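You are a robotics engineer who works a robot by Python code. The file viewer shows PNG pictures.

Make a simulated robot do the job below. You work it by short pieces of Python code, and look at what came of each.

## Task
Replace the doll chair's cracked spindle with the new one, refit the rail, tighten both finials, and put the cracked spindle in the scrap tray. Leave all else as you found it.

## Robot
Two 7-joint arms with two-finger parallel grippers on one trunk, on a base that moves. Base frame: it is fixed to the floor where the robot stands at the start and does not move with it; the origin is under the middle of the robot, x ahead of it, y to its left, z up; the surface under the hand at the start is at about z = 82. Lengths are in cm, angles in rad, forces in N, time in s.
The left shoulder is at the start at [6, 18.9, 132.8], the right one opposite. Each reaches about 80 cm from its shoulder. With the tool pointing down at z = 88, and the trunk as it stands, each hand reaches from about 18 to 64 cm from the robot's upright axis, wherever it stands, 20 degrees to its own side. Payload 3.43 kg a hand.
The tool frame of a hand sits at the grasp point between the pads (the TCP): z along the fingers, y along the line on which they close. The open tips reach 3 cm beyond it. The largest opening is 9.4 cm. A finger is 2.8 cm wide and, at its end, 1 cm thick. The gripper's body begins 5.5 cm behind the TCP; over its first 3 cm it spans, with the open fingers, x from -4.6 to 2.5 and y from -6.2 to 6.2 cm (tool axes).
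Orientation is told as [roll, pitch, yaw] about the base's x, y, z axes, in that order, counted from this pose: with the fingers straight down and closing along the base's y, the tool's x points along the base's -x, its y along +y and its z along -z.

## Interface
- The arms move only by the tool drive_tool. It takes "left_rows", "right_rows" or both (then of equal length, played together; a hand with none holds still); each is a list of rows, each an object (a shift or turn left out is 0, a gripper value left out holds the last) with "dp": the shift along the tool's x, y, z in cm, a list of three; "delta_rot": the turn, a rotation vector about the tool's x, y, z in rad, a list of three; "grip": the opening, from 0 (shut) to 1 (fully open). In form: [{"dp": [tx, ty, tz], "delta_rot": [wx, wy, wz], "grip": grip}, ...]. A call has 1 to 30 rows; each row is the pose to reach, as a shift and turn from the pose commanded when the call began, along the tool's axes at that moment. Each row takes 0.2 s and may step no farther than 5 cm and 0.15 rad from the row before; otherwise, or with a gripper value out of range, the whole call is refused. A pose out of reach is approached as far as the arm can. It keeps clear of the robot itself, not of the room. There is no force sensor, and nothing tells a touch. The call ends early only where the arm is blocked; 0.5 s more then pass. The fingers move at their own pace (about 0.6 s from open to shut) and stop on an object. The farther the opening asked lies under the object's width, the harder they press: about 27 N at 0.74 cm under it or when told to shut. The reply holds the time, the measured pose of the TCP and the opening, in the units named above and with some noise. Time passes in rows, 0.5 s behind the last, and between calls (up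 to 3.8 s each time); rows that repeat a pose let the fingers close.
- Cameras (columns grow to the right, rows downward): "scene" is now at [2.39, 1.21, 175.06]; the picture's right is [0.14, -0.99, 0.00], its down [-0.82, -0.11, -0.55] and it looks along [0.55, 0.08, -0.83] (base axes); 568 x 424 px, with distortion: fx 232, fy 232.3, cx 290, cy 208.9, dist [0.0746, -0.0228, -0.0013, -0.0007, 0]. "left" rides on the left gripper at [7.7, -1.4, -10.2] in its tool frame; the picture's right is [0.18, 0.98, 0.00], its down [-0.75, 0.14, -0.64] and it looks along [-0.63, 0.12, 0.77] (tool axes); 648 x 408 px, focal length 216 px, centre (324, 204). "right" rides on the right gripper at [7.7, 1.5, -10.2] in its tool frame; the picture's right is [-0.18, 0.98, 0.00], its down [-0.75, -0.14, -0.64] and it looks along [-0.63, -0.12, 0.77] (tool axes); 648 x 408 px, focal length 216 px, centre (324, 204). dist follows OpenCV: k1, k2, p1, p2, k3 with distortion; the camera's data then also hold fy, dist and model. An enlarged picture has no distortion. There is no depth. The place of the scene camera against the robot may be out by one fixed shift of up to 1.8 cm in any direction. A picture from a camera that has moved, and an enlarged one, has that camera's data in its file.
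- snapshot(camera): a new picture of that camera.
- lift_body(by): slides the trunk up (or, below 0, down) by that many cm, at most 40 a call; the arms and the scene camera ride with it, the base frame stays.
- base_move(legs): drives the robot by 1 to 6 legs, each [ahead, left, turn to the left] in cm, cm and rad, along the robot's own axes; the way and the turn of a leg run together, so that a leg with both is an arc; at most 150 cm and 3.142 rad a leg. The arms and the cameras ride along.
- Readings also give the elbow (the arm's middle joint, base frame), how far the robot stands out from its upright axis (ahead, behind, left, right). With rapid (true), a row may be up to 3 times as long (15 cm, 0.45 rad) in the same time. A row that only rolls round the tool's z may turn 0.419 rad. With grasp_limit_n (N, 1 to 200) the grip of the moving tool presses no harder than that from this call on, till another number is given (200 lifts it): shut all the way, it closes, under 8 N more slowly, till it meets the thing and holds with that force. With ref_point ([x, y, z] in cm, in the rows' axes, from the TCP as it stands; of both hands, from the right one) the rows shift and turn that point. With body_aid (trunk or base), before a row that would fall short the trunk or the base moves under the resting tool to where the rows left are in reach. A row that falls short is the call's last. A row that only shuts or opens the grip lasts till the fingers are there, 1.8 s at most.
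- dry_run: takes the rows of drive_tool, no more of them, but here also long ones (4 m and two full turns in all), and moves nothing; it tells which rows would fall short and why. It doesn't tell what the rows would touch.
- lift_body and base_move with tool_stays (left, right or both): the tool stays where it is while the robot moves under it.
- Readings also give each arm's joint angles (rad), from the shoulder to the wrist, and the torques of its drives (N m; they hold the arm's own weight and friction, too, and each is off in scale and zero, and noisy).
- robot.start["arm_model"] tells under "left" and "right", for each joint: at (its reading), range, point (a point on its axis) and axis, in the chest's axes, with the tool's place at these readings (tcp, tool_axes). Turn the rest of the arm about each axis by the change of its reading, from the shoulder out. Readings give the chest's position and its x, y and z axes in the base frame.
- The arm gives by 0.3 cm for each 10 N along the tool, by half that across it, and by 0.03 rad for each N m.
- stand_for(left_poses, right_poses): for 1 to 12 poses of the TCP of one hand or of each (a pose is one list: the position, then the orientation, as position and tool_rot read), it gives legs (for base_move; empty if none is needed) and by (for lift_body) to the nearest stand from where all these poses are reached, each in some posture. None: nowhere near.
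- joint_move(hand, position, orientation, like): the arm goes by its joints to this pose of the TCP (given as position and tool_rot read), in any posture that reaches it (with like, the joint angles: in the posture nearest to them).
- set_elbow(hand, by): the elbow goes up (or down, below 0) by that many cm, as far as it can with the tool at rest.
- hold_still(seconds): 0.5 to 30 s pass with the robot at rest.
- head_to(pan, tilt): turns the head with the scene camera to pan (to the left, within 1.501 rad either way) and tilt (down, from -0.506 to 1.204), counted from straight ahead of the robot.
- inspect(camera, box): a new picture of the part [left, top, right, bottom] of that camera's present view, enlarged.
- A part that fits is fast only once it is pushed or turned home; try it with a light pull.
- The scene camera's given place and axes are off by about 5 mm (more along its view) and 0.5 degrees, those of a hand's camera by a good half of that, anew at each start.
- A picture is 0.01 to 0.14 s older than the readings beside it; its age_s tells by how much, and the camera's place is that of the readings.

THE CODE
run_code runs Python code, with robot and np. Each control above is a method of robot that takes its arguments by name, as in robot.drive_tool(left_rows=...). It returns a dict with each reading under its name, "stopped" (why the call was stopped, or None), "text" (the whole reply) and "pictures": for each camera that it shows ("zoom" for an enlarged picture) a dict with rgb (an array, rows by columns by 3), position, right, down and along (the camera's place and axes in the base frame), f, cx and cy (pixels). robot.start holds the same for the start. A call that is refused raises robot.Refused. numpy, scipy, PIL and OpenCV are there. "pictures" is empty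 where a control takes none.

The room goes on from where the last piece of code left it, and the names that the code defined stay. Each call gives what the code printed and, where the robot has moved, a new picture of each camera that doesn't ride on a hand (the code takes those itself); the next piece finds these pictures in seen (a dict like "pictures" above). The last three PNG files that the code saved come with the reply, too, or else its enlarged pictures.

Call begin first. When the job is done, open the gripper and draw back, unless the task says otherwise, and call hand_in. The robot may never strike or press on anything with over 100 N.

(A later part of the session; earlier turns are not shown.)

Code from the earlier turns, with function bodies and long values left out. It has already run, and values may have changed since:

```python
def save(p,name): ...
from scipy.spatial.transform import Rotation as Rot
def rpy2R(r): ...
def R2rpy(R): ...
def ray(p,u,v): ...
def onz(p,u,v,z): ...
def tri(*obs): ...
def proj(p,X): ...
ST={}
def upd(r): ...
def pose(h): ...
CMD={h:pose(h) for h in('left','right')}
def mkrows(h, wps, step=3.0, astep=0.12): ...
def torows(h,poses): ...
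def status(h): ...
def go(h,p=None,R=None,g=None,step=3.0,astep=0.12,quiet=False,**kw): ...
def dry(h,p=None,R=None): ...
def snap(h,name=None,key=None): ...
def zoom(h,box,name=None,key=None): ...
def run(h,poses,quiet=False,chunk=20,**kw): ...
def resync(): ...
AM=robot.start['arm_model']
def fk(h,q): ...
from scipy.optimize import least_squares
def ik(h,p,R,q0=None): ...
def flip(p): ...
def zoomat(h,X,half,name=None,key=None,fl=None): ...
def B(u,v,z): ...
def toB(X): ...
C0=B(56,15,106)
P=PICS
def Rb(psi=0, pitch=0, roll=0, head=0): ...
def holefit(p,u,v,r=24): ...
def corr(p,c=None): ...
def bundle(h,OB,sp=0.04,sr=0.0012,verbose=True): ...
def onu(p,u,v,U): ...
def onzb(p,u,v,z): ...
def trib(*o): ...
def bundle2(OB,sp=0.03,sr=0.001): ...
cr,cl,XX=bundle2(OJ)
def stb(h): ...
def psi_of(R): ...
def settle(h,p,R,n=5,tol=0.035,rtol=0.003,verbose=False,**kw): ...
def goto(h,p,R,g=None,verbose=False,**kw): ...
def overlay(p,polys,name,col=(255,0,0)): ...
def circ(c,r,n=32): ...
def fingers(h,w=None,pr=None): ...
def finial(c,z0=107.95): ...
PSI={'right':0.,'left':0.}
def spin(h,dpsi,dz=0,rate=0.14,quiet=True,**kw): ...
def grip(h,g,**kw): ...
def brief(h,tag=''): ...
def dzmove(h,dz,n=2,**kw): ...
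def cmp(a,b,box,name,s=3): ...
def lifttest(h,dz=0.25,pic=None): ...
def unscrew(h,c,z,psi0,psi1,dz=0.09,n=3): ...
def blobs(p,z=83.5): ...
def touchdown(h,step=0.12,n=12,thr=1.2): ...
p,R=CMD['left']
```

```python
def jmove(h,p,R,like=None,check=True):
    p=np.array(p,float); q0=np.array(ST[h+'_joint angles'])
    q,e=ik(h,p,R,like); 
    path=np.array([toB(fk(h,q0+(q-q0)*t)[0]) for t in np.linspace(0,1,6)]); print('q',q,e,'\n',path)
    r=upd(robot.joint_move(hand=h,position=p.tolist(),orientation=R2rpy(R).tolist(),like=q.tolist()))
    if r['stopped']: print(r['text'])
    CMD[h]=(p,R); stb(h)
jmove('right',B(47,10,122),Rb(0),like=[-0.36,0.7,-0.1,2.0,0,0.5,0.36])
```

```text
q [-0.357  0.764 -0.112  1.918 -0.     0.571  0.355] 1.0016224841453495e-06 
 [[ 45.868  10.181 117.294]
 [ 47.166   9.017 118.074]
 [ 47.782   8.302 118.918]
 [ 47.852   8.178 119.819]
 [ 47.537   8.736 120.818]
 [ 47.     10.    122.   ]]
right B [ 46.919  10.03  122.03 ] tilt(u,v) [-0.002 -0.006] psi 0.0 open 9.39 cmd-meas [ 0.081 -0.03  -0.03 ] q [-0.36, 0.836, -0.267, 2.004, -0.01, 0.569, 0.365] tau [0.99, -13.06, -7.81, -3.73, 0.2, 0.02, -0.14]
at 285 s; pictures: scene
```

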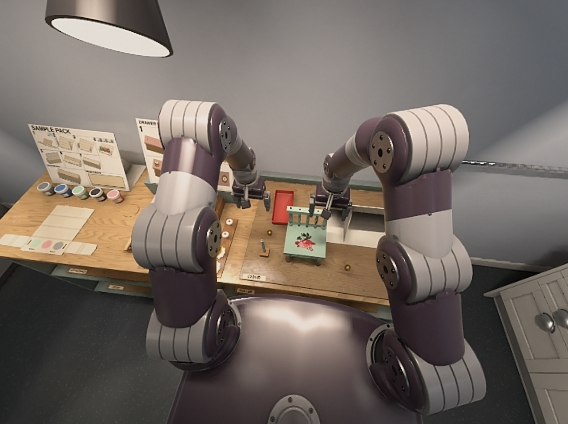

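```python
PSI['right']=0
go('right',B(55.5,16.05,118),Rb(0),quiet=True); stb('right')
zoomat('right',C0,11,'a.png','q1')
go('right',B(55.5,16.05,118),Rb(np.pi/2),g=0.5,quiet=True); stb('right'); PSI['right']=np.pi/2
zoomat('right',C0,11,'b.png','q2')
HX={}
for k in('hL','hM','hR'):
    o=[]
    for a in('q1','q2'):
        try:
            u,v=proj(corr(P[a]),XX[k]); f=holefit(P[a],u,v); print(k,a,round(u),round(v),np.round(f,1),onzb(P[a],f[0],f[1],107.95)); o.append((a,f[0],f[1]))
        except Exception as e: print(e)
    if len(o)>1: print(trib(*o))
```

```text
right B [ 55.45   15.803 118.24 ] tilt(u,v) [-0.002 -0.002] psi -0.001 open 9.39 cmd-meas [ 0.05   0.247 -0.24 ] q [-0.405, 1.171, -0.305, 1.478, 0.002, 0.798, 0.403] tau [0.49, -17.08, -9.62, -3.99, 0.17, -0.09, -0.12]
right B [ 55.503  16.076 117.95 ] tilt(u,v) [-0.002 -0.004] psi 1.575 open 4.71 cmd-meas [-0.003 -0.026  0.05 ] q [-0.41, 1.152, -0.25, 1.44, -0.003, 0.801, -1.164] tau [0.25, -16.94, -9.78, -4.1, 0.08, 0.02, -0.06]
hL q1 174 224 [173.3 224.6  23.5  26.7] [ 55.518  19.706 107.95 ]
hL q2 283 58 [280.3  58.2  18.4  20.7] [ 55.416  19.698 107.95 ]
(array([ 55.441,  19.67 , 108.055]), array([0.041, 0.041]))
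hM q1 291 202 [290.  191.8  38.3  47.3] [ 55.855  16.044 107.95 ]
hM q2 302 155 [299.6 154.9  22.8  23.1] [ 55.462  16.087 107.95 ]
(array([ 55.541,  15.996, 108.433]), array([0.14, 0.14]))
hR q1 402 181 [401.8 179.7  22.6  25. ] [ 55.575  12.485 107.95 ]
hR q2 325 275 [323.6 275.7  26.4  29.1] [ 55.508  12.466 107.95 ]
(array([ 55.532,  12.478, 107.99 ]), array([0.032, 0.032]))
at 290 s; pictures: scene, a.png, b.png
```

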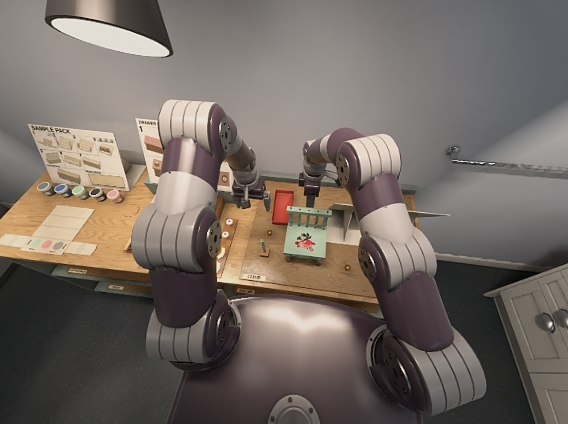

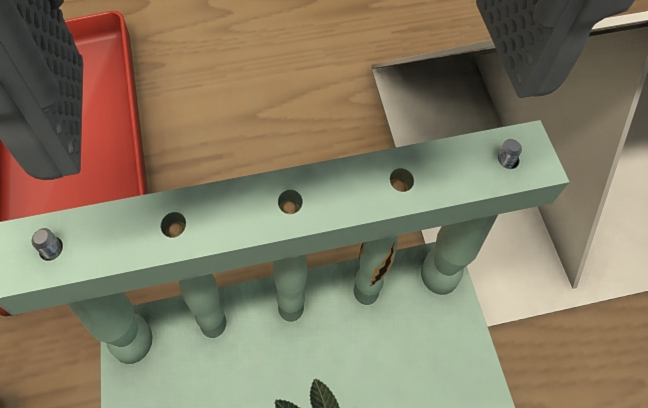

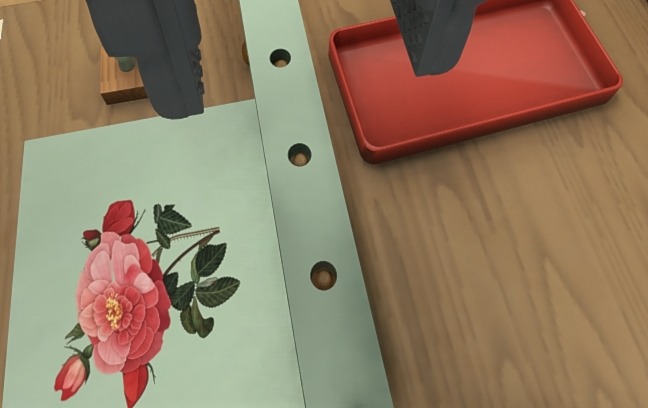

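```python
SH={h:toB(np.array(ST['chest position'])+np.array(ST['chest axes']).T@np.array(AM[h]['point'][1])) for h in CMD}; print(SH)
def hd(h,u,v): return np.arctan2(v-SH[h][1],u-SH[h][0])
def obs_pose(h,u,v,z,pitch,psi=0): return B(u,v,z),Rb(psi,pitch,head=hd(h,u,v))
p_,R_=obs_pose('left',42,24,118,0); go('left',p_,R_,quiet=True)
p_,R_=obs_pose('left',41,23,111,-0.7); print(ik('left',p_,R_))
go('left',p_,R_,astep=0.06,step=1,quiet=True); stb('left')
RC=np.array([55.50,16.08]); RPSI=np.pi/2+0.009
go('right',B(*RC,112),Rb(RPSI),quiet=True,step=2)
goto('right',B(*RC,107.7),Rb(RPSI),step=1)
zoomat('left',B(*RC,105),12,'a.png','s1')
save(flip(snap('right')),'b.png')
```

```text
{'left': array([  8.761,  33.567, 141.423]), 'right': array([  8.68 ,  -4.194, 141.43 ])}
(array([-0.316,  0.468,  1.   ,  1.897,  0.001, -0.925, -0.001]), np.float64(9.897055618830898e-06))
left B [ 40.787  23.088 110.9  ] tilt(u,v) [ 0.61  -0.199] psi -0.313 open 9.38 cmd-meas [ 0.213 -0.088  0.1  ] q [-0.318, 0.51, 0.951, 1.936, 0.002, -0.955, 0.003] tau [0.8, -10.33, -6.03, -0.54, -0.06, -0.96, 0.03]
right B [ 55.463  15.897 107.62 ] tilt(u,v) [ 0.005 -0.002] psi 1.578 open 4.71 cmd-meas [ 0.04   0.119 -0.008] q [-0.41, 1.344, -0.141, 1.281, -0.01, 0.653, -1.164] tau [0.18, -17.83, -9.9, -3.5, 0.05, -0.11, -0.09]
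at 300 s; pictures: scene, a.png, b.png
```

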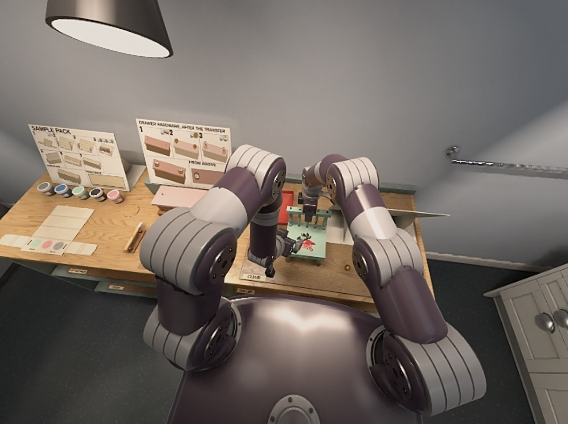

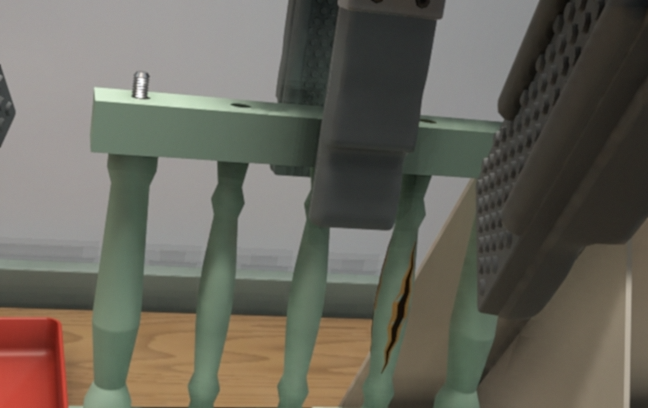

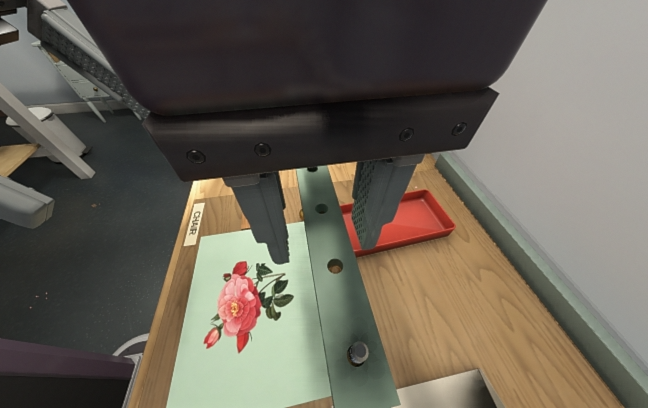

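```python
def mpose(h,n=4):
    ps=[];Rs=[]
    for i in range(n):
        upd(robot.hold_still(seconds=0.5)); p,R=pose(h); ps.append(p);Rs.append(R)
    return np.mean(ps,0),Rot.from_matrix(np.array(Rs)).mean().as_matrix(),np.std([toB(p) for p in ps],0)
grip('right',0.3); grip('right',0.0); stb('right')
pS,RS,sd=mpose('right'); print(toB(pS),toB(RS[:,2]),psi_of(RS),sd)
RAIL0=(pS,RS); RAILCMD=CMD['right']
RBOX=[290,240,420,400]
def railview(name=None,key=None):
    p=flip(zoom('right',[190,8,430,159]));  
    if name: save(p,name)
    if key: P[key]=p
    return p
railview('a.png','ra0'); zoomat('left',B(*RC,105),12,None,'s2')
for i in range(4):
    dzmove('right',0.3,n=2); brief('right')
zoomat('left',B(*RC,105),12,'b.png','s3')
```

```text
right B [ 55.513  15.906 107.64 ] tilt(u,v) [ 0.003 -0.004] psi 1.578 open 2.54 cmd-meas [-0.009  0.11  -0.028] q [-0.41, 1.346, -0.143, 1.276, -0.01, 0.66, -1.164] tau [0.82, -17.21, -9.89, -3.87, 0.05, -0.06, -0.07]
[ 55.513  15.906 107.64 ] [ 0.003 -0.004 -1.   ] 1.5780120000039999 [0. 0. 0.]
 B [ 55.61  16.01 107.91] psi 1.578 cmdpsi 1.581 open 2.54 c-m [-0.1  0.   0. ] q7 -1.164 tau [0.52, -17.74, -10.38, -4.03, 0.18, 0.02, -0.04]
 B [ 55.48  16.03 108.16] psi 1.578 cmdpsi 1.581 open 2.54 c-m [ 0.02 -0.02  0.05] q7 -1.162 tau [0.42, -17.38, -10.27, -4.01, 0.08, 0.04, -0.06]
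 B [ 55.3   16.1  108.61] psi 1.58 cmdpsi 1.581 open 2.54 c-m [ 0.2  -0.09 -0.1 ] q7 -1.164 tau [0.11, -17.33, -10.15, -4.03, 0.27, 0.1, -0.05]
 B [ 55.51  16.06 108.76] psi 1.578 cmdpsi 1.581 open 2.54 c-m [-0.   -0.04  0.05] q7 -1.162 tau [0.21, -17.18, -10.28, -4.13, 0.31, 0.09, -0.11]
at 306 s; pictures: scene, a.png, b.png
```

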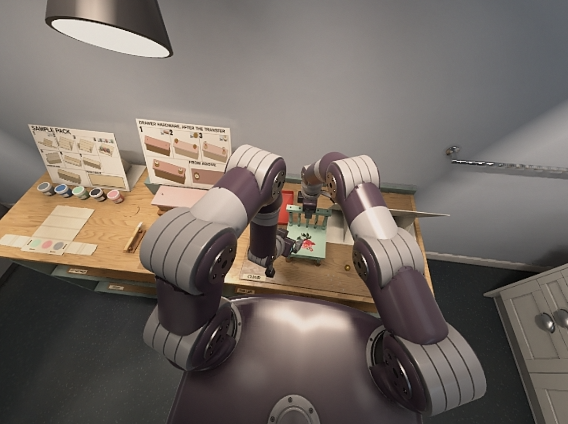

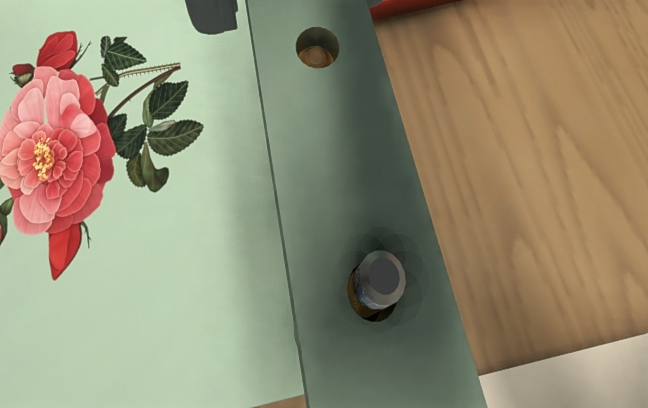

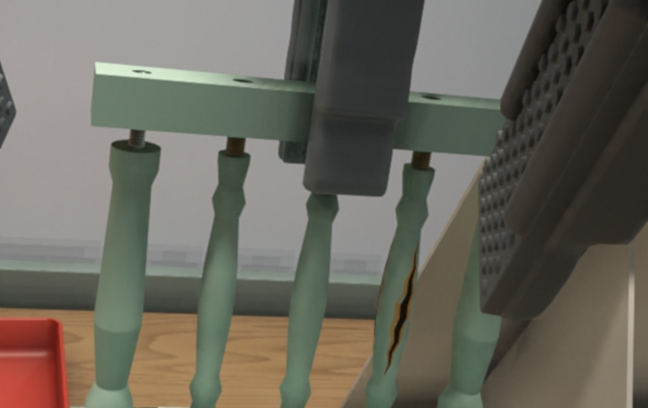

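```python
for i in range(4):
    dzmove('right',0.3,n=2); brief('right')
railview('a.png','ra1'); zoomat('left',B(*RC,105),12,None,'s4')
for i in range(2):
    dzmove('right',0.4,n=2); brief('right')
railview('b.png','ra2'); zoomat('left',B(*RC,105),12,'c.png','s5'); P['s5']['other']=pose('right')
```

```text
B [ 55.43  15.9  108.95] psi 1.578 cmdpsi 1.581 open 2.54 c-m [0.07 0.11 0.16] q7 -1.164 tau [0.37, -17.0, -10.2, -4.1, 0.03, 0.02, -0.06]
 B [ 55.44  16.12 109.36] psi 1.578 cmdpsi 1.581 open 2.54 c-m [ 0.06 -0.1   0.05] q7 -1.162 tau [0.26, -17.39, -10.04, -3.91, 0.25, -0.03, -0.13]
 B [ 55.53  16.07 109.59] psi 1.578 cmdpsi 1.581 open 2.54 c-m [-0.03 -0.06  0.12] q7 -1.162 tau [0.34, -17.4, -10.13, -4.01, 0.13, 0.01, -0.08]
 B [ 55.49  16.08 109.9 ] psi 1.578 cmdpsi 1.581 open 2.54 c-m [ 0.01 -0.07  0.11] q7 -1.164 tau [0.31, -17.2, -10.31, -4.14, 0.08, 0.04, -0.06]
 B [ 55.29  15.97 110.42] psi 1.578 cmdpsi 1.581 open 2.54 c-m [ 0.22  0.05 -0.01] q7 -1.162 tau [0.58, -16.95, -10.31, -4.2, 0.19, 0.02, -0.15]
 B [ 55.41  16.11 110.65] psi 1.578 cmdpsi 1.581 open 2.54 c-m [ 0.1  -0.09  0.16] q7 -1.162 tau [0.68, -17.28, -10.2, -4.1, 0.12, 0.02, -0.09]
at 310 s; pictures: scene, a.png, b.png, c.png
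```

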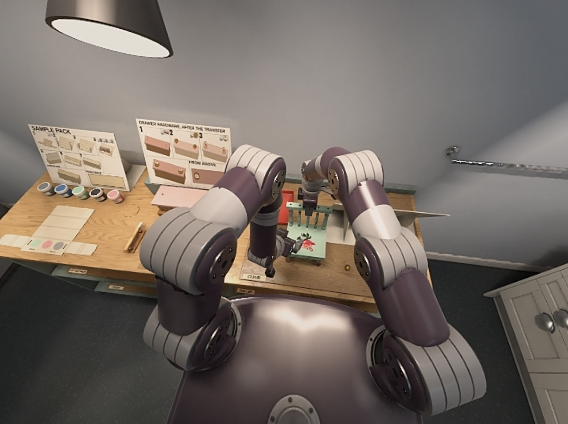

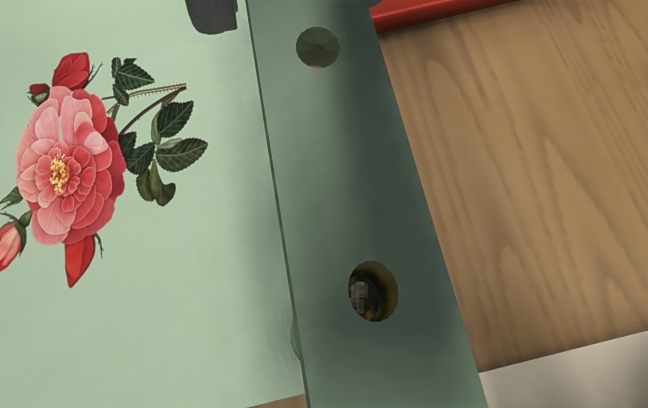

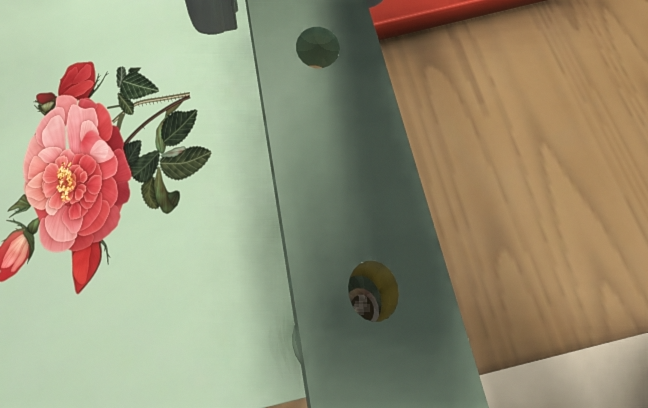

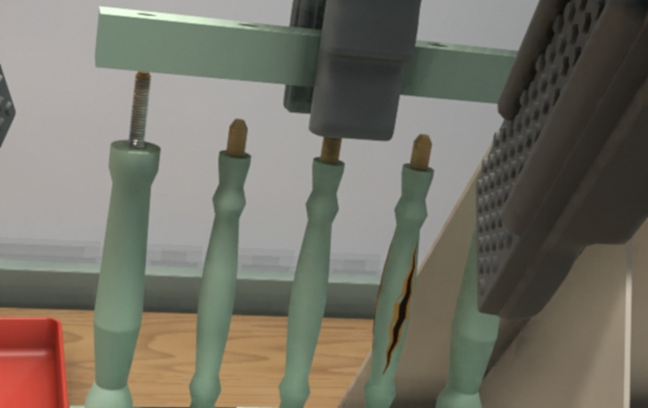

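```python
dzmove('right',1.0,n=4); brief('right')
railview('a.png','ra3'); zoomat('left',B(*RC,107),12,'b.png','s6'); P['s6']['other']=pose('right')
dzmove('right',6,n=4); brief('right')
for n,a,b in(('nearL',(463,359),(336,34)),('nearR',(500,144),(368,153)),('farR',(122,103),(619,83))):
    print(n,trib(('tr1',*a),('q2',*b)))
for a in((463,359),(500,144),(122,103),(27,298)): print(onzb(P['tr1'],*a,85.3))
```

```text
B [ 55.34  16.15 111.83] psi 1.578 cmdpsi 1.581 open 2.54 c-m [ 0.17 -0.13 -0.02] q7 -1.162 tau [0.62, -16.67, -10.06, -4.28, 0.14, 0.04, -0.15]
 B [ 55.4   16.   117.81] psi 1.578 cmdpsi 1.581 open 2.54 c-m [0.1  0.02 0.  ] q7 -1.164 tau [0.6, -17.53, -9.97, -4.06, 0.11, -0.1, -0.12]
nearL (array([61.177, 33.441, 85.732]), array([0.235, 0.235]))
nearR (array([61.639, 23.838, 85.814]), array([0.121, 0.121]))
farR (array([80.729, 25.351, 86.274]), array([0.071, 0.071]))
[61.013 33.36  85.3  ]
[61.862 23.605 85.3  ]
[81.459 24.94  85.3  ]
[80.724 34.486 85.3  ]
at 312 s; pictures: scene, a.png, b.png
```

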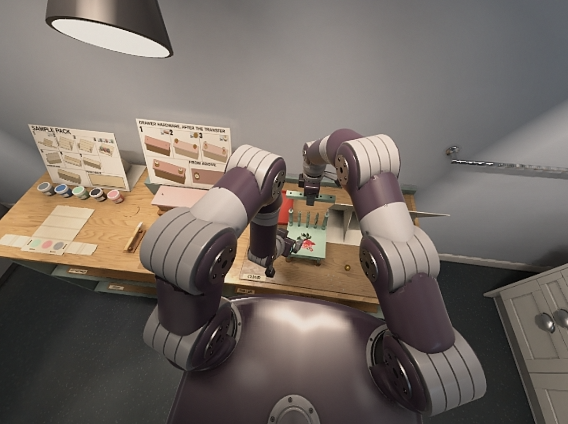

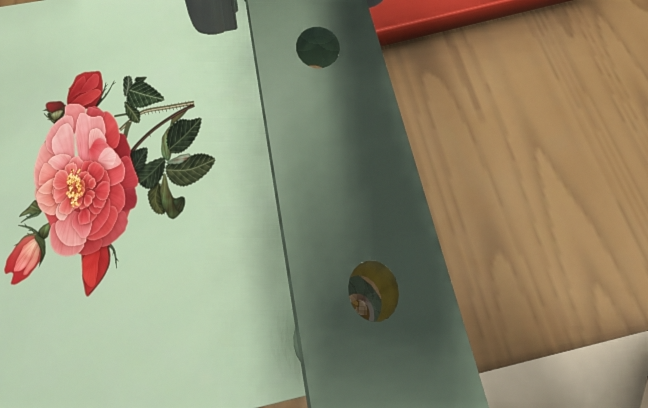

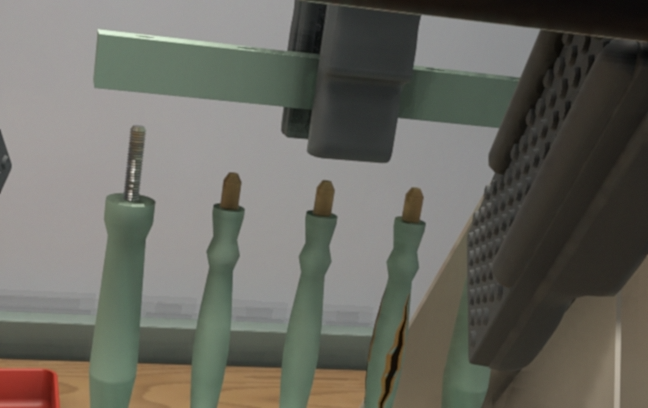

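```python
go('right',B(50,2,120),Rb(RPSI),quiet=True)
go('right',B(44,-4,118),Rb(0.6),quiet=True); stb('right')
zoomat('right',B(55.5,14,101),12,'a.png','sp1')
zoomat('left',B(55.5,15,103),10,'b.png','sp2')
p_,R_=obs_pose('left',46,30,118,0); go('left',p_,R_,astep=0.06,step=1,quiet=True)
go('left',B(60,36,114),Rb(0),quiet=True); stb('left')
p=flip(snap('left')); P['pk1']=p; save(p,'c.png')
```

```text
right B [ 43.901  -4.188 118.09 ] tilt(u,v) [-0.001  0.001] psi 0.605 open 2.54 cmd-meas [ 0.099  0.188 -0.09 ] q [-0.003, 0.674, 0.077, 2.065, 0.002, 0.328, -0.606] tau [0.42, -11.84, -7.88, -2.77, 0.05, 0.03, -0.06]
STOPPED None ["left hand out of reach, approached as far as the arm can: row 10 (row 10: the arm can't take that pose from this posture; short by 0.6 cm and 0.035 rad)"]
left pos [48.58, 19.92, 115.9] rot [-0.023, -0.195, -0.331] open 9.38 err [0. 0. 0.] 
   q [-0.134, 0.728, 0.051, 2.199, -0.632, -0.044, 0.616] tau [0.9, -11.32, -6.29, -2.39, -0.06, -0.32, -0.03]
Traceback (most recent call last):
  File "code54", line 6, in <module>
    p_,R_=obs_pose('left',46,30,118,0); go('left',p_,R_,astep=0.06,step=1,quiet=True)
                                        ~~^^^^^^^^^^^^^^^^^^^^^^^^^^^^^^^^^^^^^^^^^^^
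  File "code4", line 41, in go
    return run(h,mkrows(h,[(p,R,g)],step,astep),quiet,**kw)
  File "code5", line 9, in run
    print('STOPPED',r['stopped'],extra); CMD[h]=pose(h); status(h); raise RuntimeError('stopped')
                                                                    ^^^^^^^^^^^^^^^^^^^^^^^^^^^^^
RuntimeError: stopped
at 320 s; pictures: scene, a.png, b.png
```

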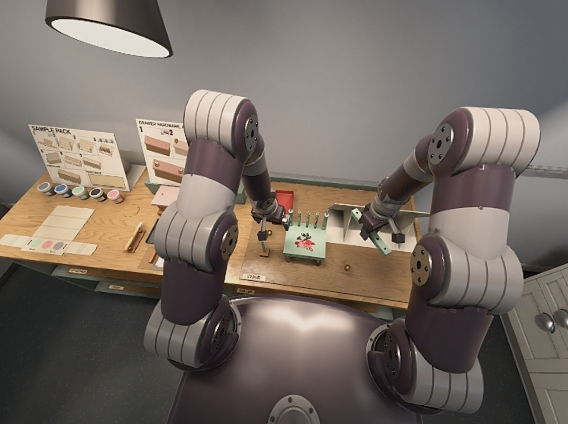

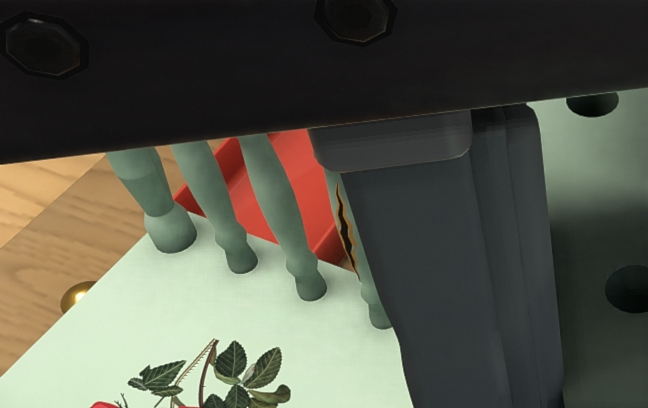

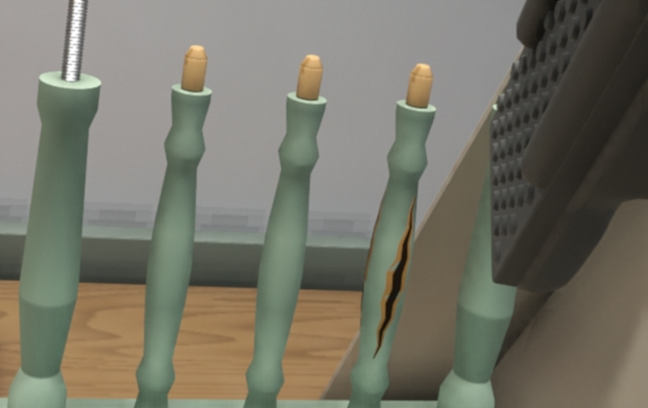

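```python
jmove('left',B(48,32,120),Rb(0),like=[-0.05,0.75,0,2.0,0,0.45,0.05]); PSI['left']=0
go('left',B(60,36,114),Rb(0),quiet=True); stb('left')
p=flip(snap('left')); P['pk1']=p; save(p,'a.png')
zoomat('left',B(65,38,83),18,'b.png','pk2')
```

```text
q [-0.036  0.748 -0.032  1.945  0.001  0.48   0.037] 4.911261787239897e-07 
 [[ 44.26   28.112 116.054]
 [ 45.547  29.812 116.635]
 [ 46.444  31.102 117.322]
 [ 47.068  31.912 118.1  ]
 [ 47.545  32.209 118.98 ]
 [ 48.     32.    120.   ]]
left B [ 48.015  31.91  119.9  ] tilt(u,v) [-0.003 -0.003] psi -0.003 open 9.38 cmd-meas [-0.015  0.09   0.1  ] q [-0.038, 0.82, -0.185, 2.033, 0.007, 0.475, 0.031] tau [0.6, -12.5, -6.79, -3.6, 0.06, -0.01, -0.04]
left B [ 59.978  35.917 113.79 ] tilt(u,v) [-0.003 -0.003] psi -0.003 open 9.38 cmd-meas [0.022 0.083 0.21 ] q [0.049, 1.253, -0.244, 1.386, 0.003, 0.747, -0.052] tau [0.04, -17.21, -8.64, -4.12, -0.06, -0.1, 0.03]
at 323 s; pictures: scene, a.png, b.png
```

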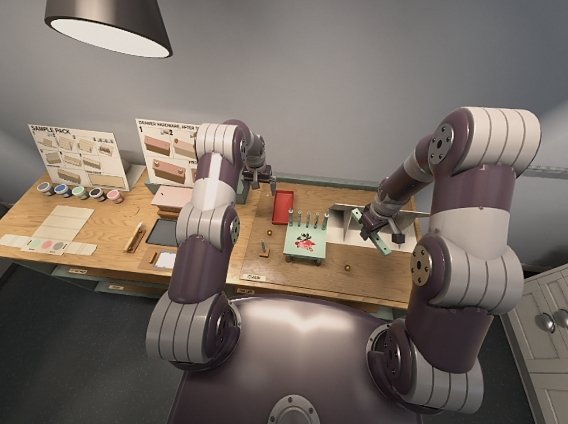

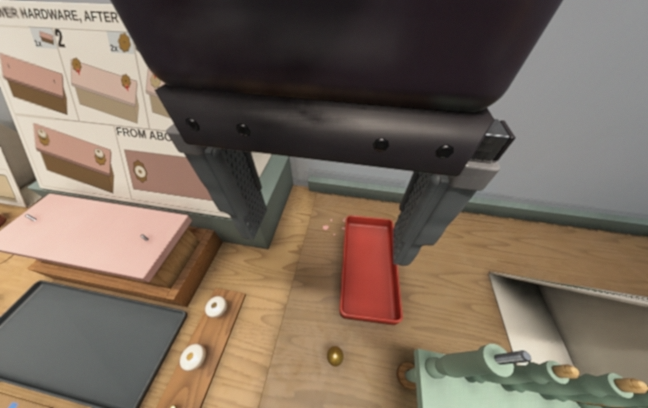

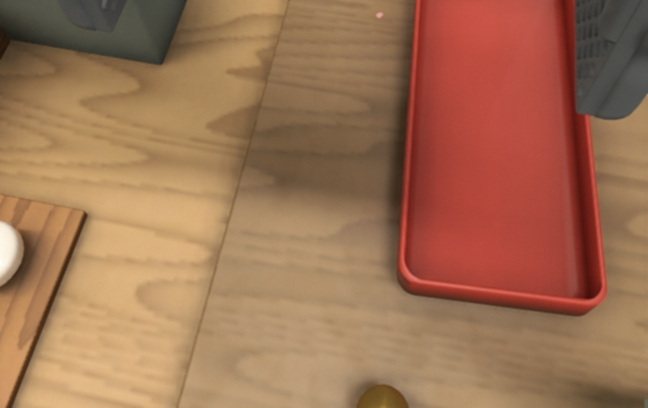

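```python
p=P['pk2']
for n,a in dict(edge1=(288,0),edge2=(178,407),box=(165,63),strip=(86,213),trayL1=(416,0),trayL2=(398,270)).items(): print(n,onzb(p,*a,83.05 if n[0]!='t' else 85.6))
p=P['sp2']
for a in((196,46),(312,55),(421,65),(192,89),(306,97),(416,105)): print(onu(p,*a,55.5))
p=P['pk1']; print([onzb(p,*a,z) for a,z in(((527,357),108.9),((575,372),107.5),((643,386),107.5))])
GP=-1.2
Rg=Rb(0,GP); G0=B(55.52,12.48,105.0)
for d in(1.0,-3,-6):
    print(ik('left',G0+Rg[:,2]*(d-3),Rg,[-0.5,0.6,1.0,1.5,0.3,-1,0]))
Rl=Rb(-2.93,-0.37,head=0.05)
print(ik('left',B(60,38,86.3),Rl,[0.05,1.7,0.2,1.0,0,0,-2.9]))
```

```text
edge1 [77.303 43.149 83.05 ]
edge2 [54.219 42.993 83.05 ]
box [71.299 49.711 83.05 ]
strip [61.762 50.881 83.05 ]
trayL1 [77.194 34.647 85.6  ]
trayL2 [61.385 33.639 85.6  ]
[ 55.5    19.676 107.348]
[ 55.5    16.099 107.349]
[ 55.5    12.572 107.302]
[ 55.5    19.636 106.036]
[ 55.5    16.094 106.033]
[ 55.5    12.515 106.021]
[array([ 55.221,  23.329, 108.9  ]), array([ 55.24 ,  19.745, 107.5  ]), array([ 55.237,  16.191, 107.5  ])]
(array([-0.684,  1.095,  0.85 ,  1.114,  0.708, -1.137, -0.058]), np.float64(6.2302975903251576e-06))
(array([-0.761,  0.984,  0.938,  1.214,  0.764, -1.197, -0.003]), np.float64(5.610556970057302e-06))
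(array([-0.829,  0.909,  0.994,  1.286,  0.817, -1.233,  0.038]), np.float64(5.573514299867642e-06))
(array([ 0.092,  1.831,  0.558,  0.035,  0.038,  0.347, -3.002]), np.float64(0.07259977969718939))
at 323 s; pictures: none, as the robot has not moved
```

```python
go('right',B(45,-9,119),Rb(0.2),quiet=True); PSI['right']=0.2
go('left',B(55,36,120),Rb(0),quiet=True)
go('left',B(46,27,121),Rb(0),g=0.25,quiet=True)
p_,R_=obs_pose('left',45,22,117,-0.8)
jmove('left',p_,R_,like=[-0.3,0.5,0.6,2.0,0,-0.7,0])
go('left',B(46,12.5,113),Rg,astep=0.08,step=1.5,quiet=True); stb('left')
goto('left',G0+Rg[:,2]*(-2-3),Rg,step=1.5)
zoomat('left',G0,7,None,'g1')
overlay(P['g1'],fingers('left')+[[B(55.52,12.48,z) for z in(95,107.4)],[B(55.5,16.08,z) for z in(95,107.4)],[B(55.56,8.88,z) for z in(95,108.9)]],'a.png')
save(flip(snap('left')),'b.png')
save(flip(snap('right')),'c.png')
```

```text
q [-0.305  0.473  0.707  2.083 -0.002 -0.923  0.   ] 1.8646303484183914e-06 
 [[ 45.69   26.877 120.819]
 [ 46.552  25.722 118.67 ]
 [ 46.955  24.607 117.208]
 [ 46.853  23.581 116.447]
 [ 46.209  22.694 116.383]
 [ 45.     22.    117.   ]]
left B [ 44.904  21.931 116.76 ] tilt(u,v) [ 0.681 -0.218] psi -0.31 open 2.36 cmd-meas [0.096 0.069 0.24 ] q [-0.307, 0.473, 0.663, 2.124, -0.003, -0.918, -0.002] tau [0.26, -10.04, -6.9, -1.17, 0.01, -1.07, 0.04]
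left B [ 46.047  12.648 113.03 ] tilt(u,v) [0.932 0.   ] psi -0.0 open 2.36 cmd-meas [-0.047 -0.148 -0.03 ] q [-0.853, 0.853, 0.723, 1.698, 0.82, -1.292, 0.103] tau [0.54, -12.45, -5.78, -0.88, 0.11, -1.28, 0.03]
left B [ 50.882  12.472 106.86 ] tilt(u,v) [ 0.932 -0.004] psi -0.003 open 2.36 cmd-meas [-0.017  0.05  -0.009] q [-0.735, 1.103, 0.658, 1.431, 0.721, -1.239, 0.042] tau [0.58, -13.35, -6.05, -1.76, 0.01, -1.3, 0.02]
at 335 s; pictures: scene, a.png, b.png, c.png
```

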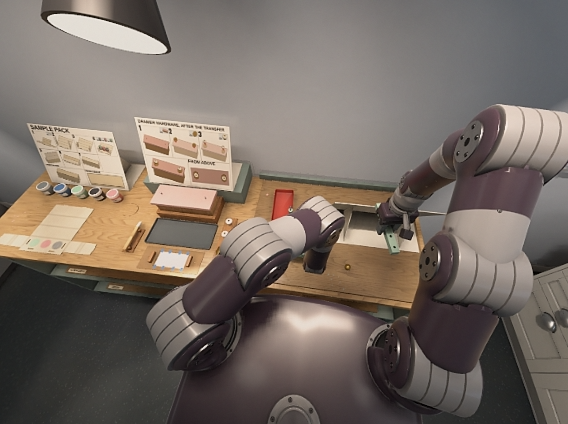

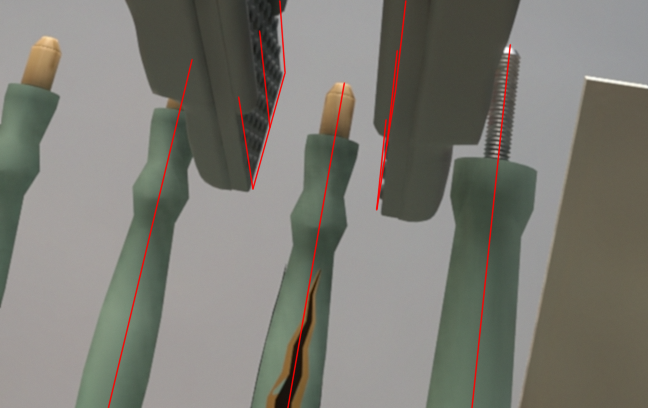

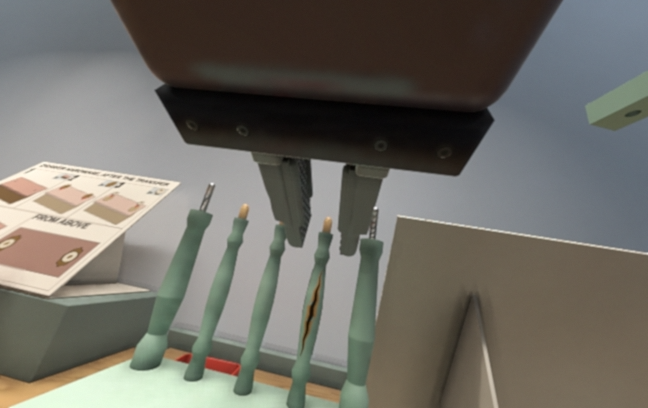

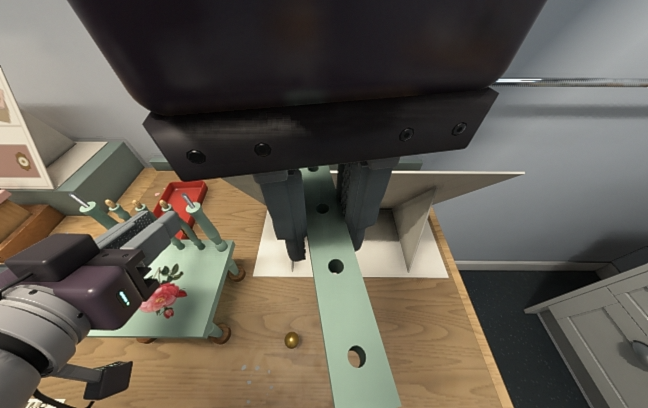

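```python
zoomat('right',B(55.5,14,104),9,None,'g2')
overlay(P['g2'],fingers('left')+[[B(55.52,12.48,z) for z in(95,107.4)],[B(55.5,16.08,z) for z in(95,107.4)],[B(55.56,8.88,z) for z in(95,108.9)]],'a.png')
G0=B(55.50,12.53,105.1)
grip('left',0.225)
go('left',G0+Rg[:,2]*(-1-3),Rg,step=0.5,quiet=True); brief('left')
go('left',G0+Rg[:,2]*(0.0-3),Rg,step=0.5,quiet=True); brief('left')
go('left',G0+Rg[:,2]*(0.85-3),Rg,step=0.5,quiet=True); brief('left')
zoomat('left',G0,7,'b.png','g3')
zoomat('right',B(55.5,13,104),7,'c.png','g4')
```

```text
B [ 51.74  12.53 106.47] psi -0.004 cmdpsi -0.0 open 2.1 c-m [ 0.03 -0.    0.08] q7 0.028 tau [0.34, -13.51, -6.19, -1.78, 0.03, -1.2, -0.02]
 B [ 52.71  12.48 106.03] psi -0.002 cmdpsi -0.0 open 2.1 c-m [-0.    0.05  0.16] q7 0.01 tau [0.39, -14.11, -6.24, -1.55, 0.06, -1.22, -0.01]
 B [ 53.5   12.52 105.72] psi -0.002 cmdpsi -0.0 open 2.1 c-m [-0.01  0.01  0.16] q7 -0.002 tau [0.06, -14.51, -6.2, -1.81, -0.04, -1.33, 0.05]
at 339 s; pictures: scene, a.png, b.png, c.png
```

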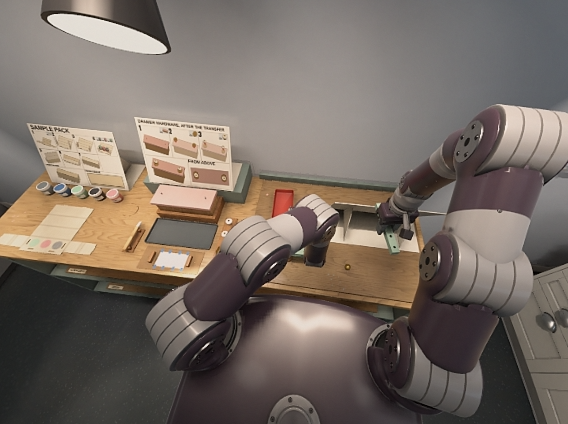

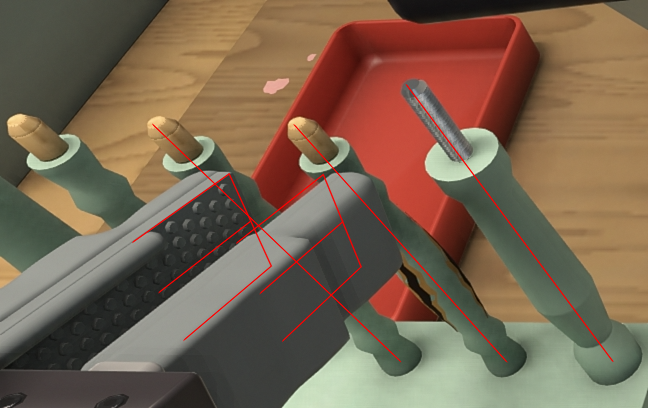

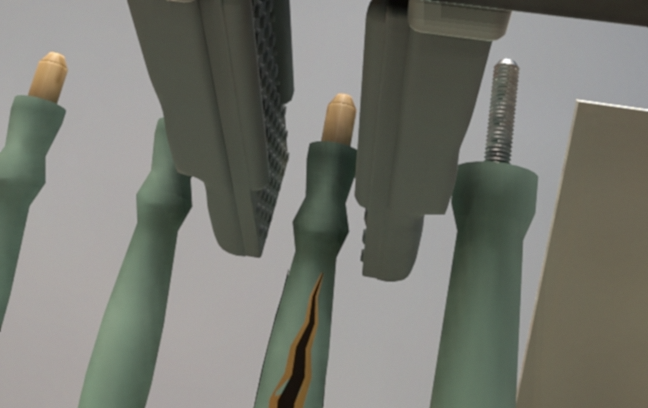

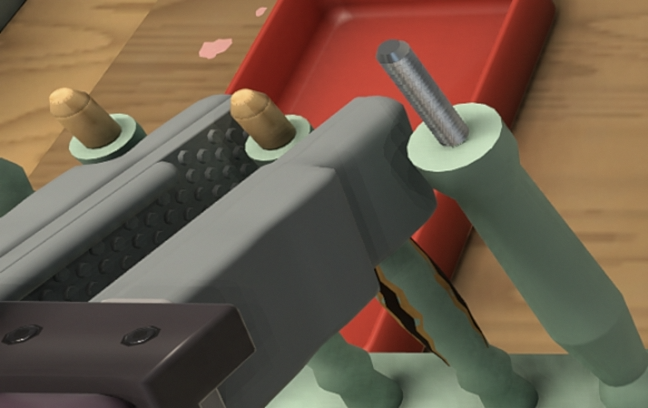

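```python
grip('left',0.16); grip('left',0.0); brief('left')
CR0=pose('left')
for i in range(5):
    dzmove('left',0.35,n=2); brief('left')
zoomat('left',B(55.5,12.5,102),12,'a.png','g5')
zoomat('right',B(55.5,12.5,98),7,'b.png','g6')
```

```text
B [ 53.5   12.48 105.74] psi 0.002 cmdpsi -0.0 open 1.09 c-m [-0.01  0.05  0.14] q7 -0.003 tau [0.34, -14.0, -6.36, -1.9, 0.03, -1.25, 0.01]
 B [ 53.43  12.59 106.15] psi -0.001 cmdpsi -0.0 open 1.09 c-m [ 0.07 -0.06  0.08] q7 -0.002 tau [0.88, -13.96, -6.08, -1.74, 0.07, -1.28, -0.01]
 B [ 53.4   12.42 106.54] psi -0.001 cmdpsi -0.0 open 1.09 c-m [0.1  0.11 0.04] q7 -0.005 tau [0.1, -13.38, -6.48, -2.07, 0.1, -1.31, -0.03]
 B [ 53.5   12.47 106.97] psi -0.002 cmdpsi -0.0 open 1.09 c-m [-0.01  0.06 -0.04] q7 -0.007 tau [0.21, -13.71, -6.64, -1.84, 0.09, -1.24, -0.03]
 B [ 53.56  12.4  107.3 ] psi -0.001 cmdpsi -0.0 open 1.09 c-m [-0.06  0.13 -0.02] q7 -0.009 tau [0.48, -14.05, -6.64, -1.77, 0.05, -1.22, -0.02]
 B [ 53.53  12.61 107.5 ] psi -0.0 cmdpsi -0.0 open 1.09 c-m [-0.03 -0.08  0.13] q7 -0.007 tau [0.42, -13.75, -6.65, -1.98, 0.07, -1.21, -0.03]
at 343 s; pictures: scene, a.png, b.png
```

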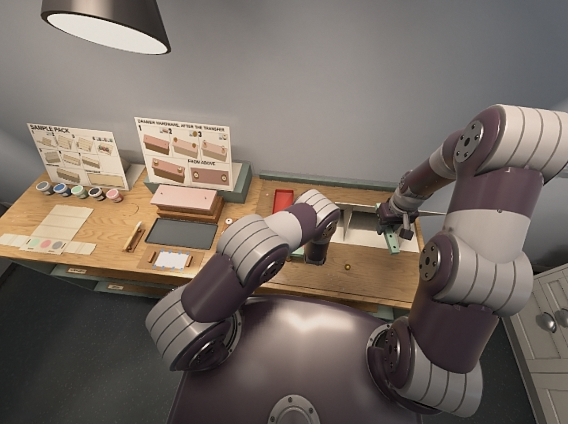

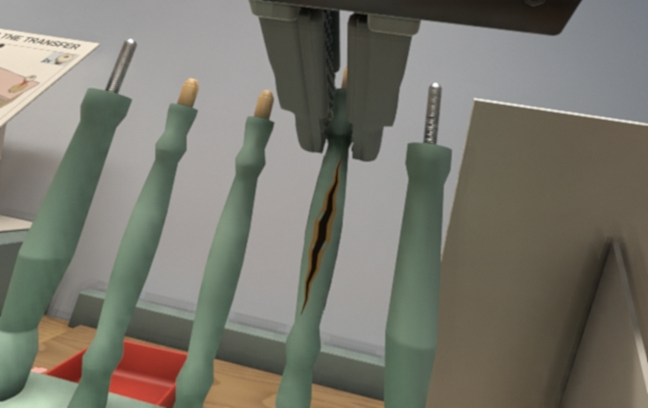

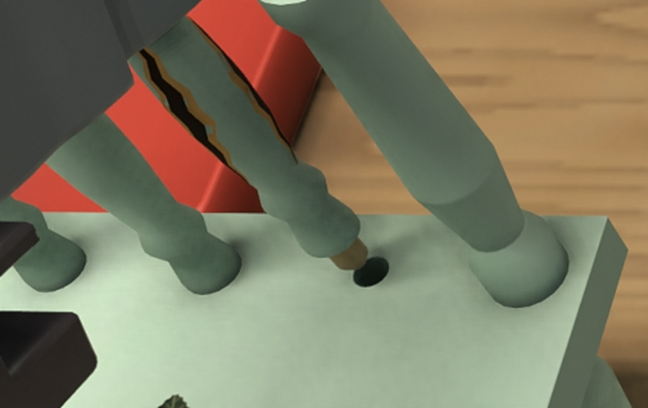

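```python
def totool(pr,X): return pr[1].T@(X-pr[0])
SPT=totool(CR0,B(55.5,12.52,107.35)); SPB=totool(CR0,B(55.5,12.52,93.85)); print(SPT,SPB)
dzmove('left',3,n=4)
go('left',CMD['left'][0]+B(-5,0,1),None,step=1.5,quiet=True)
zoomat('right',B(55.5,12.5,95),5,'a.png','h1')
go('left',B(47,16,119),None,step=2,quiet=True)
p_,R_=obs_pose('left',47,24,122,-0.8); go('left',p_,R_,astep=0.08,step=2,quiet=True); stb('left')
jmove('left',B(52,33,123),Rb(0),like=[0,0.8,-0.1,1.8,0,0.6,0]); PSI['left']=0
zoomat('left',pose('left')[0]+pose('left')[1]@((SPT+SPB)/2),10,None,'h2')
pr=pose('left'); overlay(P['h2'],[[pr[0]+pr[1]@SPT,pr[0]+pr[1]@SPB]],'b.png')
```

```text
[-2.229  0.037  1.273] [10.339  0.027  6.202]
left B [ 47.116  24.112 122.27 ] tilt(u,v) [ 0.699 -0.174] psi -0.242 open 1.09 cmd-meas [-0.116 -0.112 -0.27 ] q [-0.234, 0.291, 0.602, 2.173, -0.01, -0.73, 0.005] tau [-0.14, -9.02, -6.54, -2.24, 0.12, -1.07, -0.04]
q [-0.009  0.779 -0.114  1.798  0.001  0.677  0.009] 4.795850870814204e-07 
 [[ 46.901  24.145 122.31 ]
 [ 49.079  25.6   121.114]
 [ 50.673  27.292 120.561]
 [ 51.679  29.139 120.682]
 [ 52.111  31.065 121.495]
 [ 52.     33.    123.   ]]
left B [ 52.011  33.027 123.16 ] tilt(u,v) [ 0.001 -0.004] psi -0.002 open 1.09 cmd-meas [-0.011 -0.027 -0.16 ] q [-0.007, 0.641, 0.176, 1.644, 0.005, 0.675, 0.005] tau [0.27, -12.31, -7.23, -3.74, 0.09, 0.05, -0.01]
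at 351 s; pictures: scene, a.png, b.png
```

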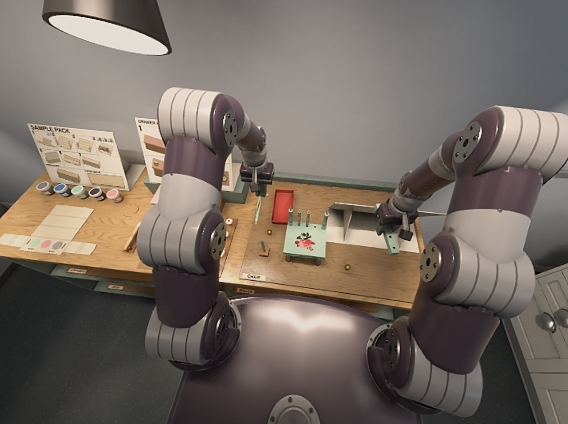

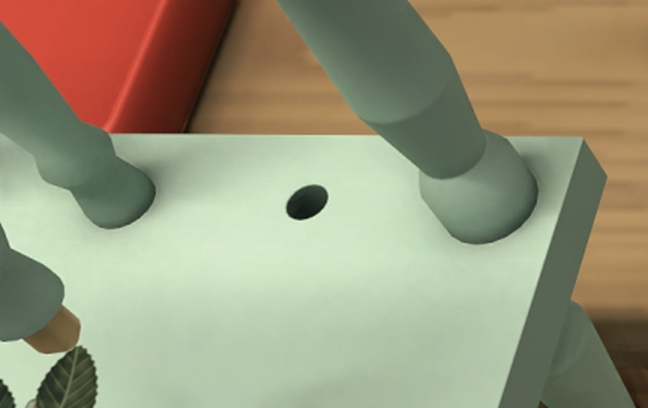

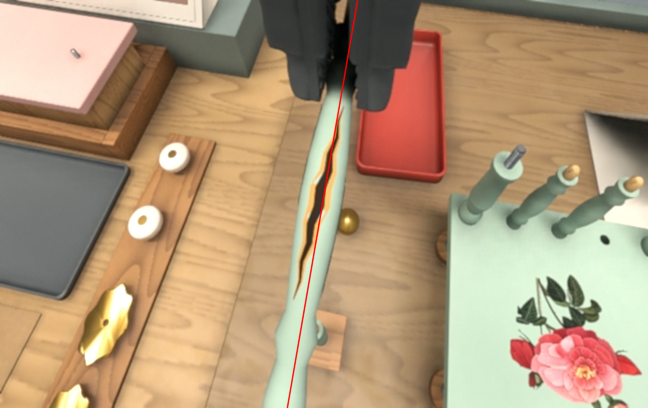

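```python
spin('left',2.93,rate=0.2,chunk=8)
go('left',B(56,38.5,112),Rb(2.93,0,head=0.1),quiet=True); stb('left')
r=upd(robot.lift_body(by=-8,tool_stays='both')); print(r['stopped'],ST['chest position']); resync(); stb('left'); stb('right')
from scipy.optimize import brentq
dsp=(SPB-SPT)/np.linalg.norm(SPB-SPT)
def layR(head,psi=2.93): 
    th=brentq(lambda t:(Rb(psi,-t,head=head)@dsp)[2],0,0.8); return Rb(psi,-th,head=head)
Rl=layR(0.115); print(toB(Rl@dsp))
tips=[np.array([x,y,3.]) for x in(-1.4,1.4) for y in(-1.6,1.6)]
low=min((Rl@t)[2] for t in tips); print('lowest tip',low,'spindle',toB(Rl@SPT),toB(Rl@SPB))
PK=B(59.5,39.3,83.05-low)
print(toB(PK),ik('left',PK,Rl))
go('left',PK+[0,0,18],Rb(2.93,-0.1,head=0.115),quiet=True); stb('left')
print(ik('left',PK+[0,0,10],Rl))
```

```text
left B [ 56.17   38.479 112.02 ] tilt(u,v) [-0.002 -0.003] psi 3.032 open 1.09 cmd-meas [-0.17   0.021 -0.02 ] q [0.106, 0.977, 0.225, 1.33, 0.007, 0.609, 2.922] tau [0.15, -15.42, -8.84, -4.08, 0.04, -0.07, -0.02]
None [5.38, 14.03, 133.8]
left B [ 56.195  38.453 112.13 ] tilt(u,v) [-0.002 -0.003] psi 3.032 open 1.09 cmd-meas [0. 0. 0.] q [0.106, 0.831, 0.148, 1.426, 0.005, 0.737, 2.923] tau [0.35, -14.7, -8.49, -4.32, 0.04, -0.14, 0.01]
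right B [ 45.21   -8.861 118.9  ] tilt(u,v) [-0.005  0.002] psi 0.198 open 2.54 cmd-meas [0. 0. 0.] q [0.127, 0.511, -0.005, 2.028, 0.003, 0.609, -0.332] tau [0.5, -11.11, -7.59, -3.38, 0.13, -0.11, -0.11]
[ 0.997 -0.081 -0.   ]
lowest tip -3.4190277097145945 spindle [-1.595  0.251 -1.996] [11.861 -0.842 -1.996]
[59.5   39.3   86.469] (array([ 0.114,  1.459,  0.267,  1.064,  0.025, -0.031,  2.909]), np.float64(6.310891962551198e-06))
left B [ 59.046  39.214 104.39 ] tilt(u,v) [0.102 0.012] psi 3.04 open 1.09 cmd-meas [0.454 0.086 0.079] q [0.113, 1.016, 0.188, 1.297, 0.002, 0.534, 2.927] tau [0.14, -16.47, -8.83, -4.12, 0.03, -0.18, 0.03]
(array([ 0.114,  1.058,  0.447,  1.243, -0.066,  0.011,  3.   ]), np.float64(5.307668930241614e-05))
at 361 s; pictures: scene
```

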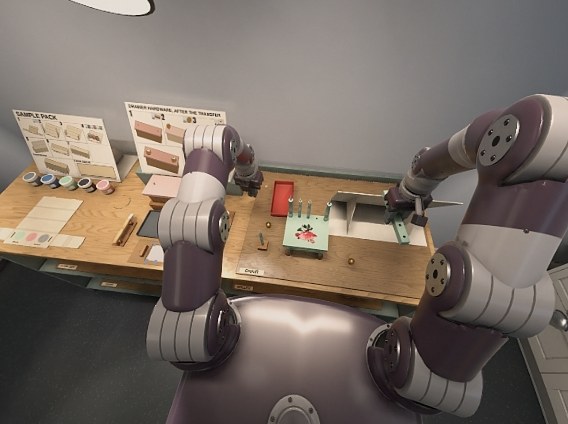

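```python
def ikq3(h,p,R,q0,q3):
    rg=np.array(AM[h]['range']); q0=np.clip(np.array(q0,float),rg[:,0]+1e-3,rg[:,1]-1e-3)
    def f(q):
        pp,RR=fk(h,q); return np.r_[pp-p,30*Rot.from_matrix(RR.T@R).as_rotvec(),0.01*(q-q0),0.3*(q[2]-q3)]
    s=least_squares(f,q0,bounds=(rg[:,0],rg[:,1])); return s.x,np.linalg.norm(s.fun[:6])
SH={h:toB(np.array(ST['chest position'])+np.array(ST['chest axes']).T@np.array(AM[h]['point'][1])) for h in CMD}
collar=SPT+dsp*12.35
for u in(60,62,64,66):
    Rl=Rb(2.9,-0.29,head=hd('left',u,39.6))
    low=min((Rl@t)[2] for t in tips)
    print(u,round(low,2),toB(Rl@collar)-[0,0,0.6],toB(Rl@SPB),ikq3('left',B(u,39.6,83.05-low),Rl,ST['left_joint angles'],0.15))
```

```text
60 -3.37 [10.463 -1.028 -3.57 ] [11.601 -1.151 -3.075] (array([0.119, 1.534, 0.15 , 1.023, 0.003, 0.144, 2.898]), np.float64(3.259365713410098e-06))
62 -3.37 [10.458 -1.074 -3.57 ] [11.596 -1.202 -3.075] (array([0.114, 1.585, 0.15 , 0.87 , 0.001, 0.245, 2.899]), np.float64(5.527931591289161e-06))
64 -3.37 [10.454 -1.116 -3.57 ] [11.591 -1.249 -3.075] (array([0.11 , 1.658, 0.15 , 0.674, 0.001, 0.369, 2.9  ]), np.float64(1.2025729749035098e-05))
66 -3.37 [10.449 -1.155 -3.57 ] [11.586 -1.292 -3.075] (array([0.107, 1.809, 0.148, 0.313, 0.001, 0.58 , 2.9  ]), np.float64(6.940587646870007e-05))
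at 361 s; pictures: none, as the robot has not moved
```

```python
Rl=Rb(2.9,-0.29,head=hd('left',62,39.6))
go('left',B(62,39.6,97),Rl,astep=0.05,step=1.5,quiet=True); stb('left')
go('left',B(62,39.6,88.3),Rl,step=1.5,quiet=True); stb('left')
p=snap('left','a.png')
zoomat('scene',B(64,38,86),14,'b.png')
```

```text
left B [61.886 39.75  96.95 ] tilt(u,v) [0.286 0.032] psi 3.02 open 1.09 cmd-meas [ 0.114 -0.15   0.05 ] q [0.117, 1.196, 0.241, 1.176, 0.007, 0.236, 2.89] tau [0.51, -17.06, -8.8, -3.91, 0.08, -0.45, -0.03]
left B [61.897 39.691 88.16 ] tilt(u,v) [0.286 0.032] psi 3.02 open 1.09 cmd-meas [ 0.103 -0.091  0.14 ] q [0.119, 1.491, 0.199, 0.934, 0.009, 0.225, 2.887] tau [0.27, -16.71, -8.08, -3.64, 0.05, -0.5, -0.01]
at 364 s; pictures: scene, a.png, b.png
```

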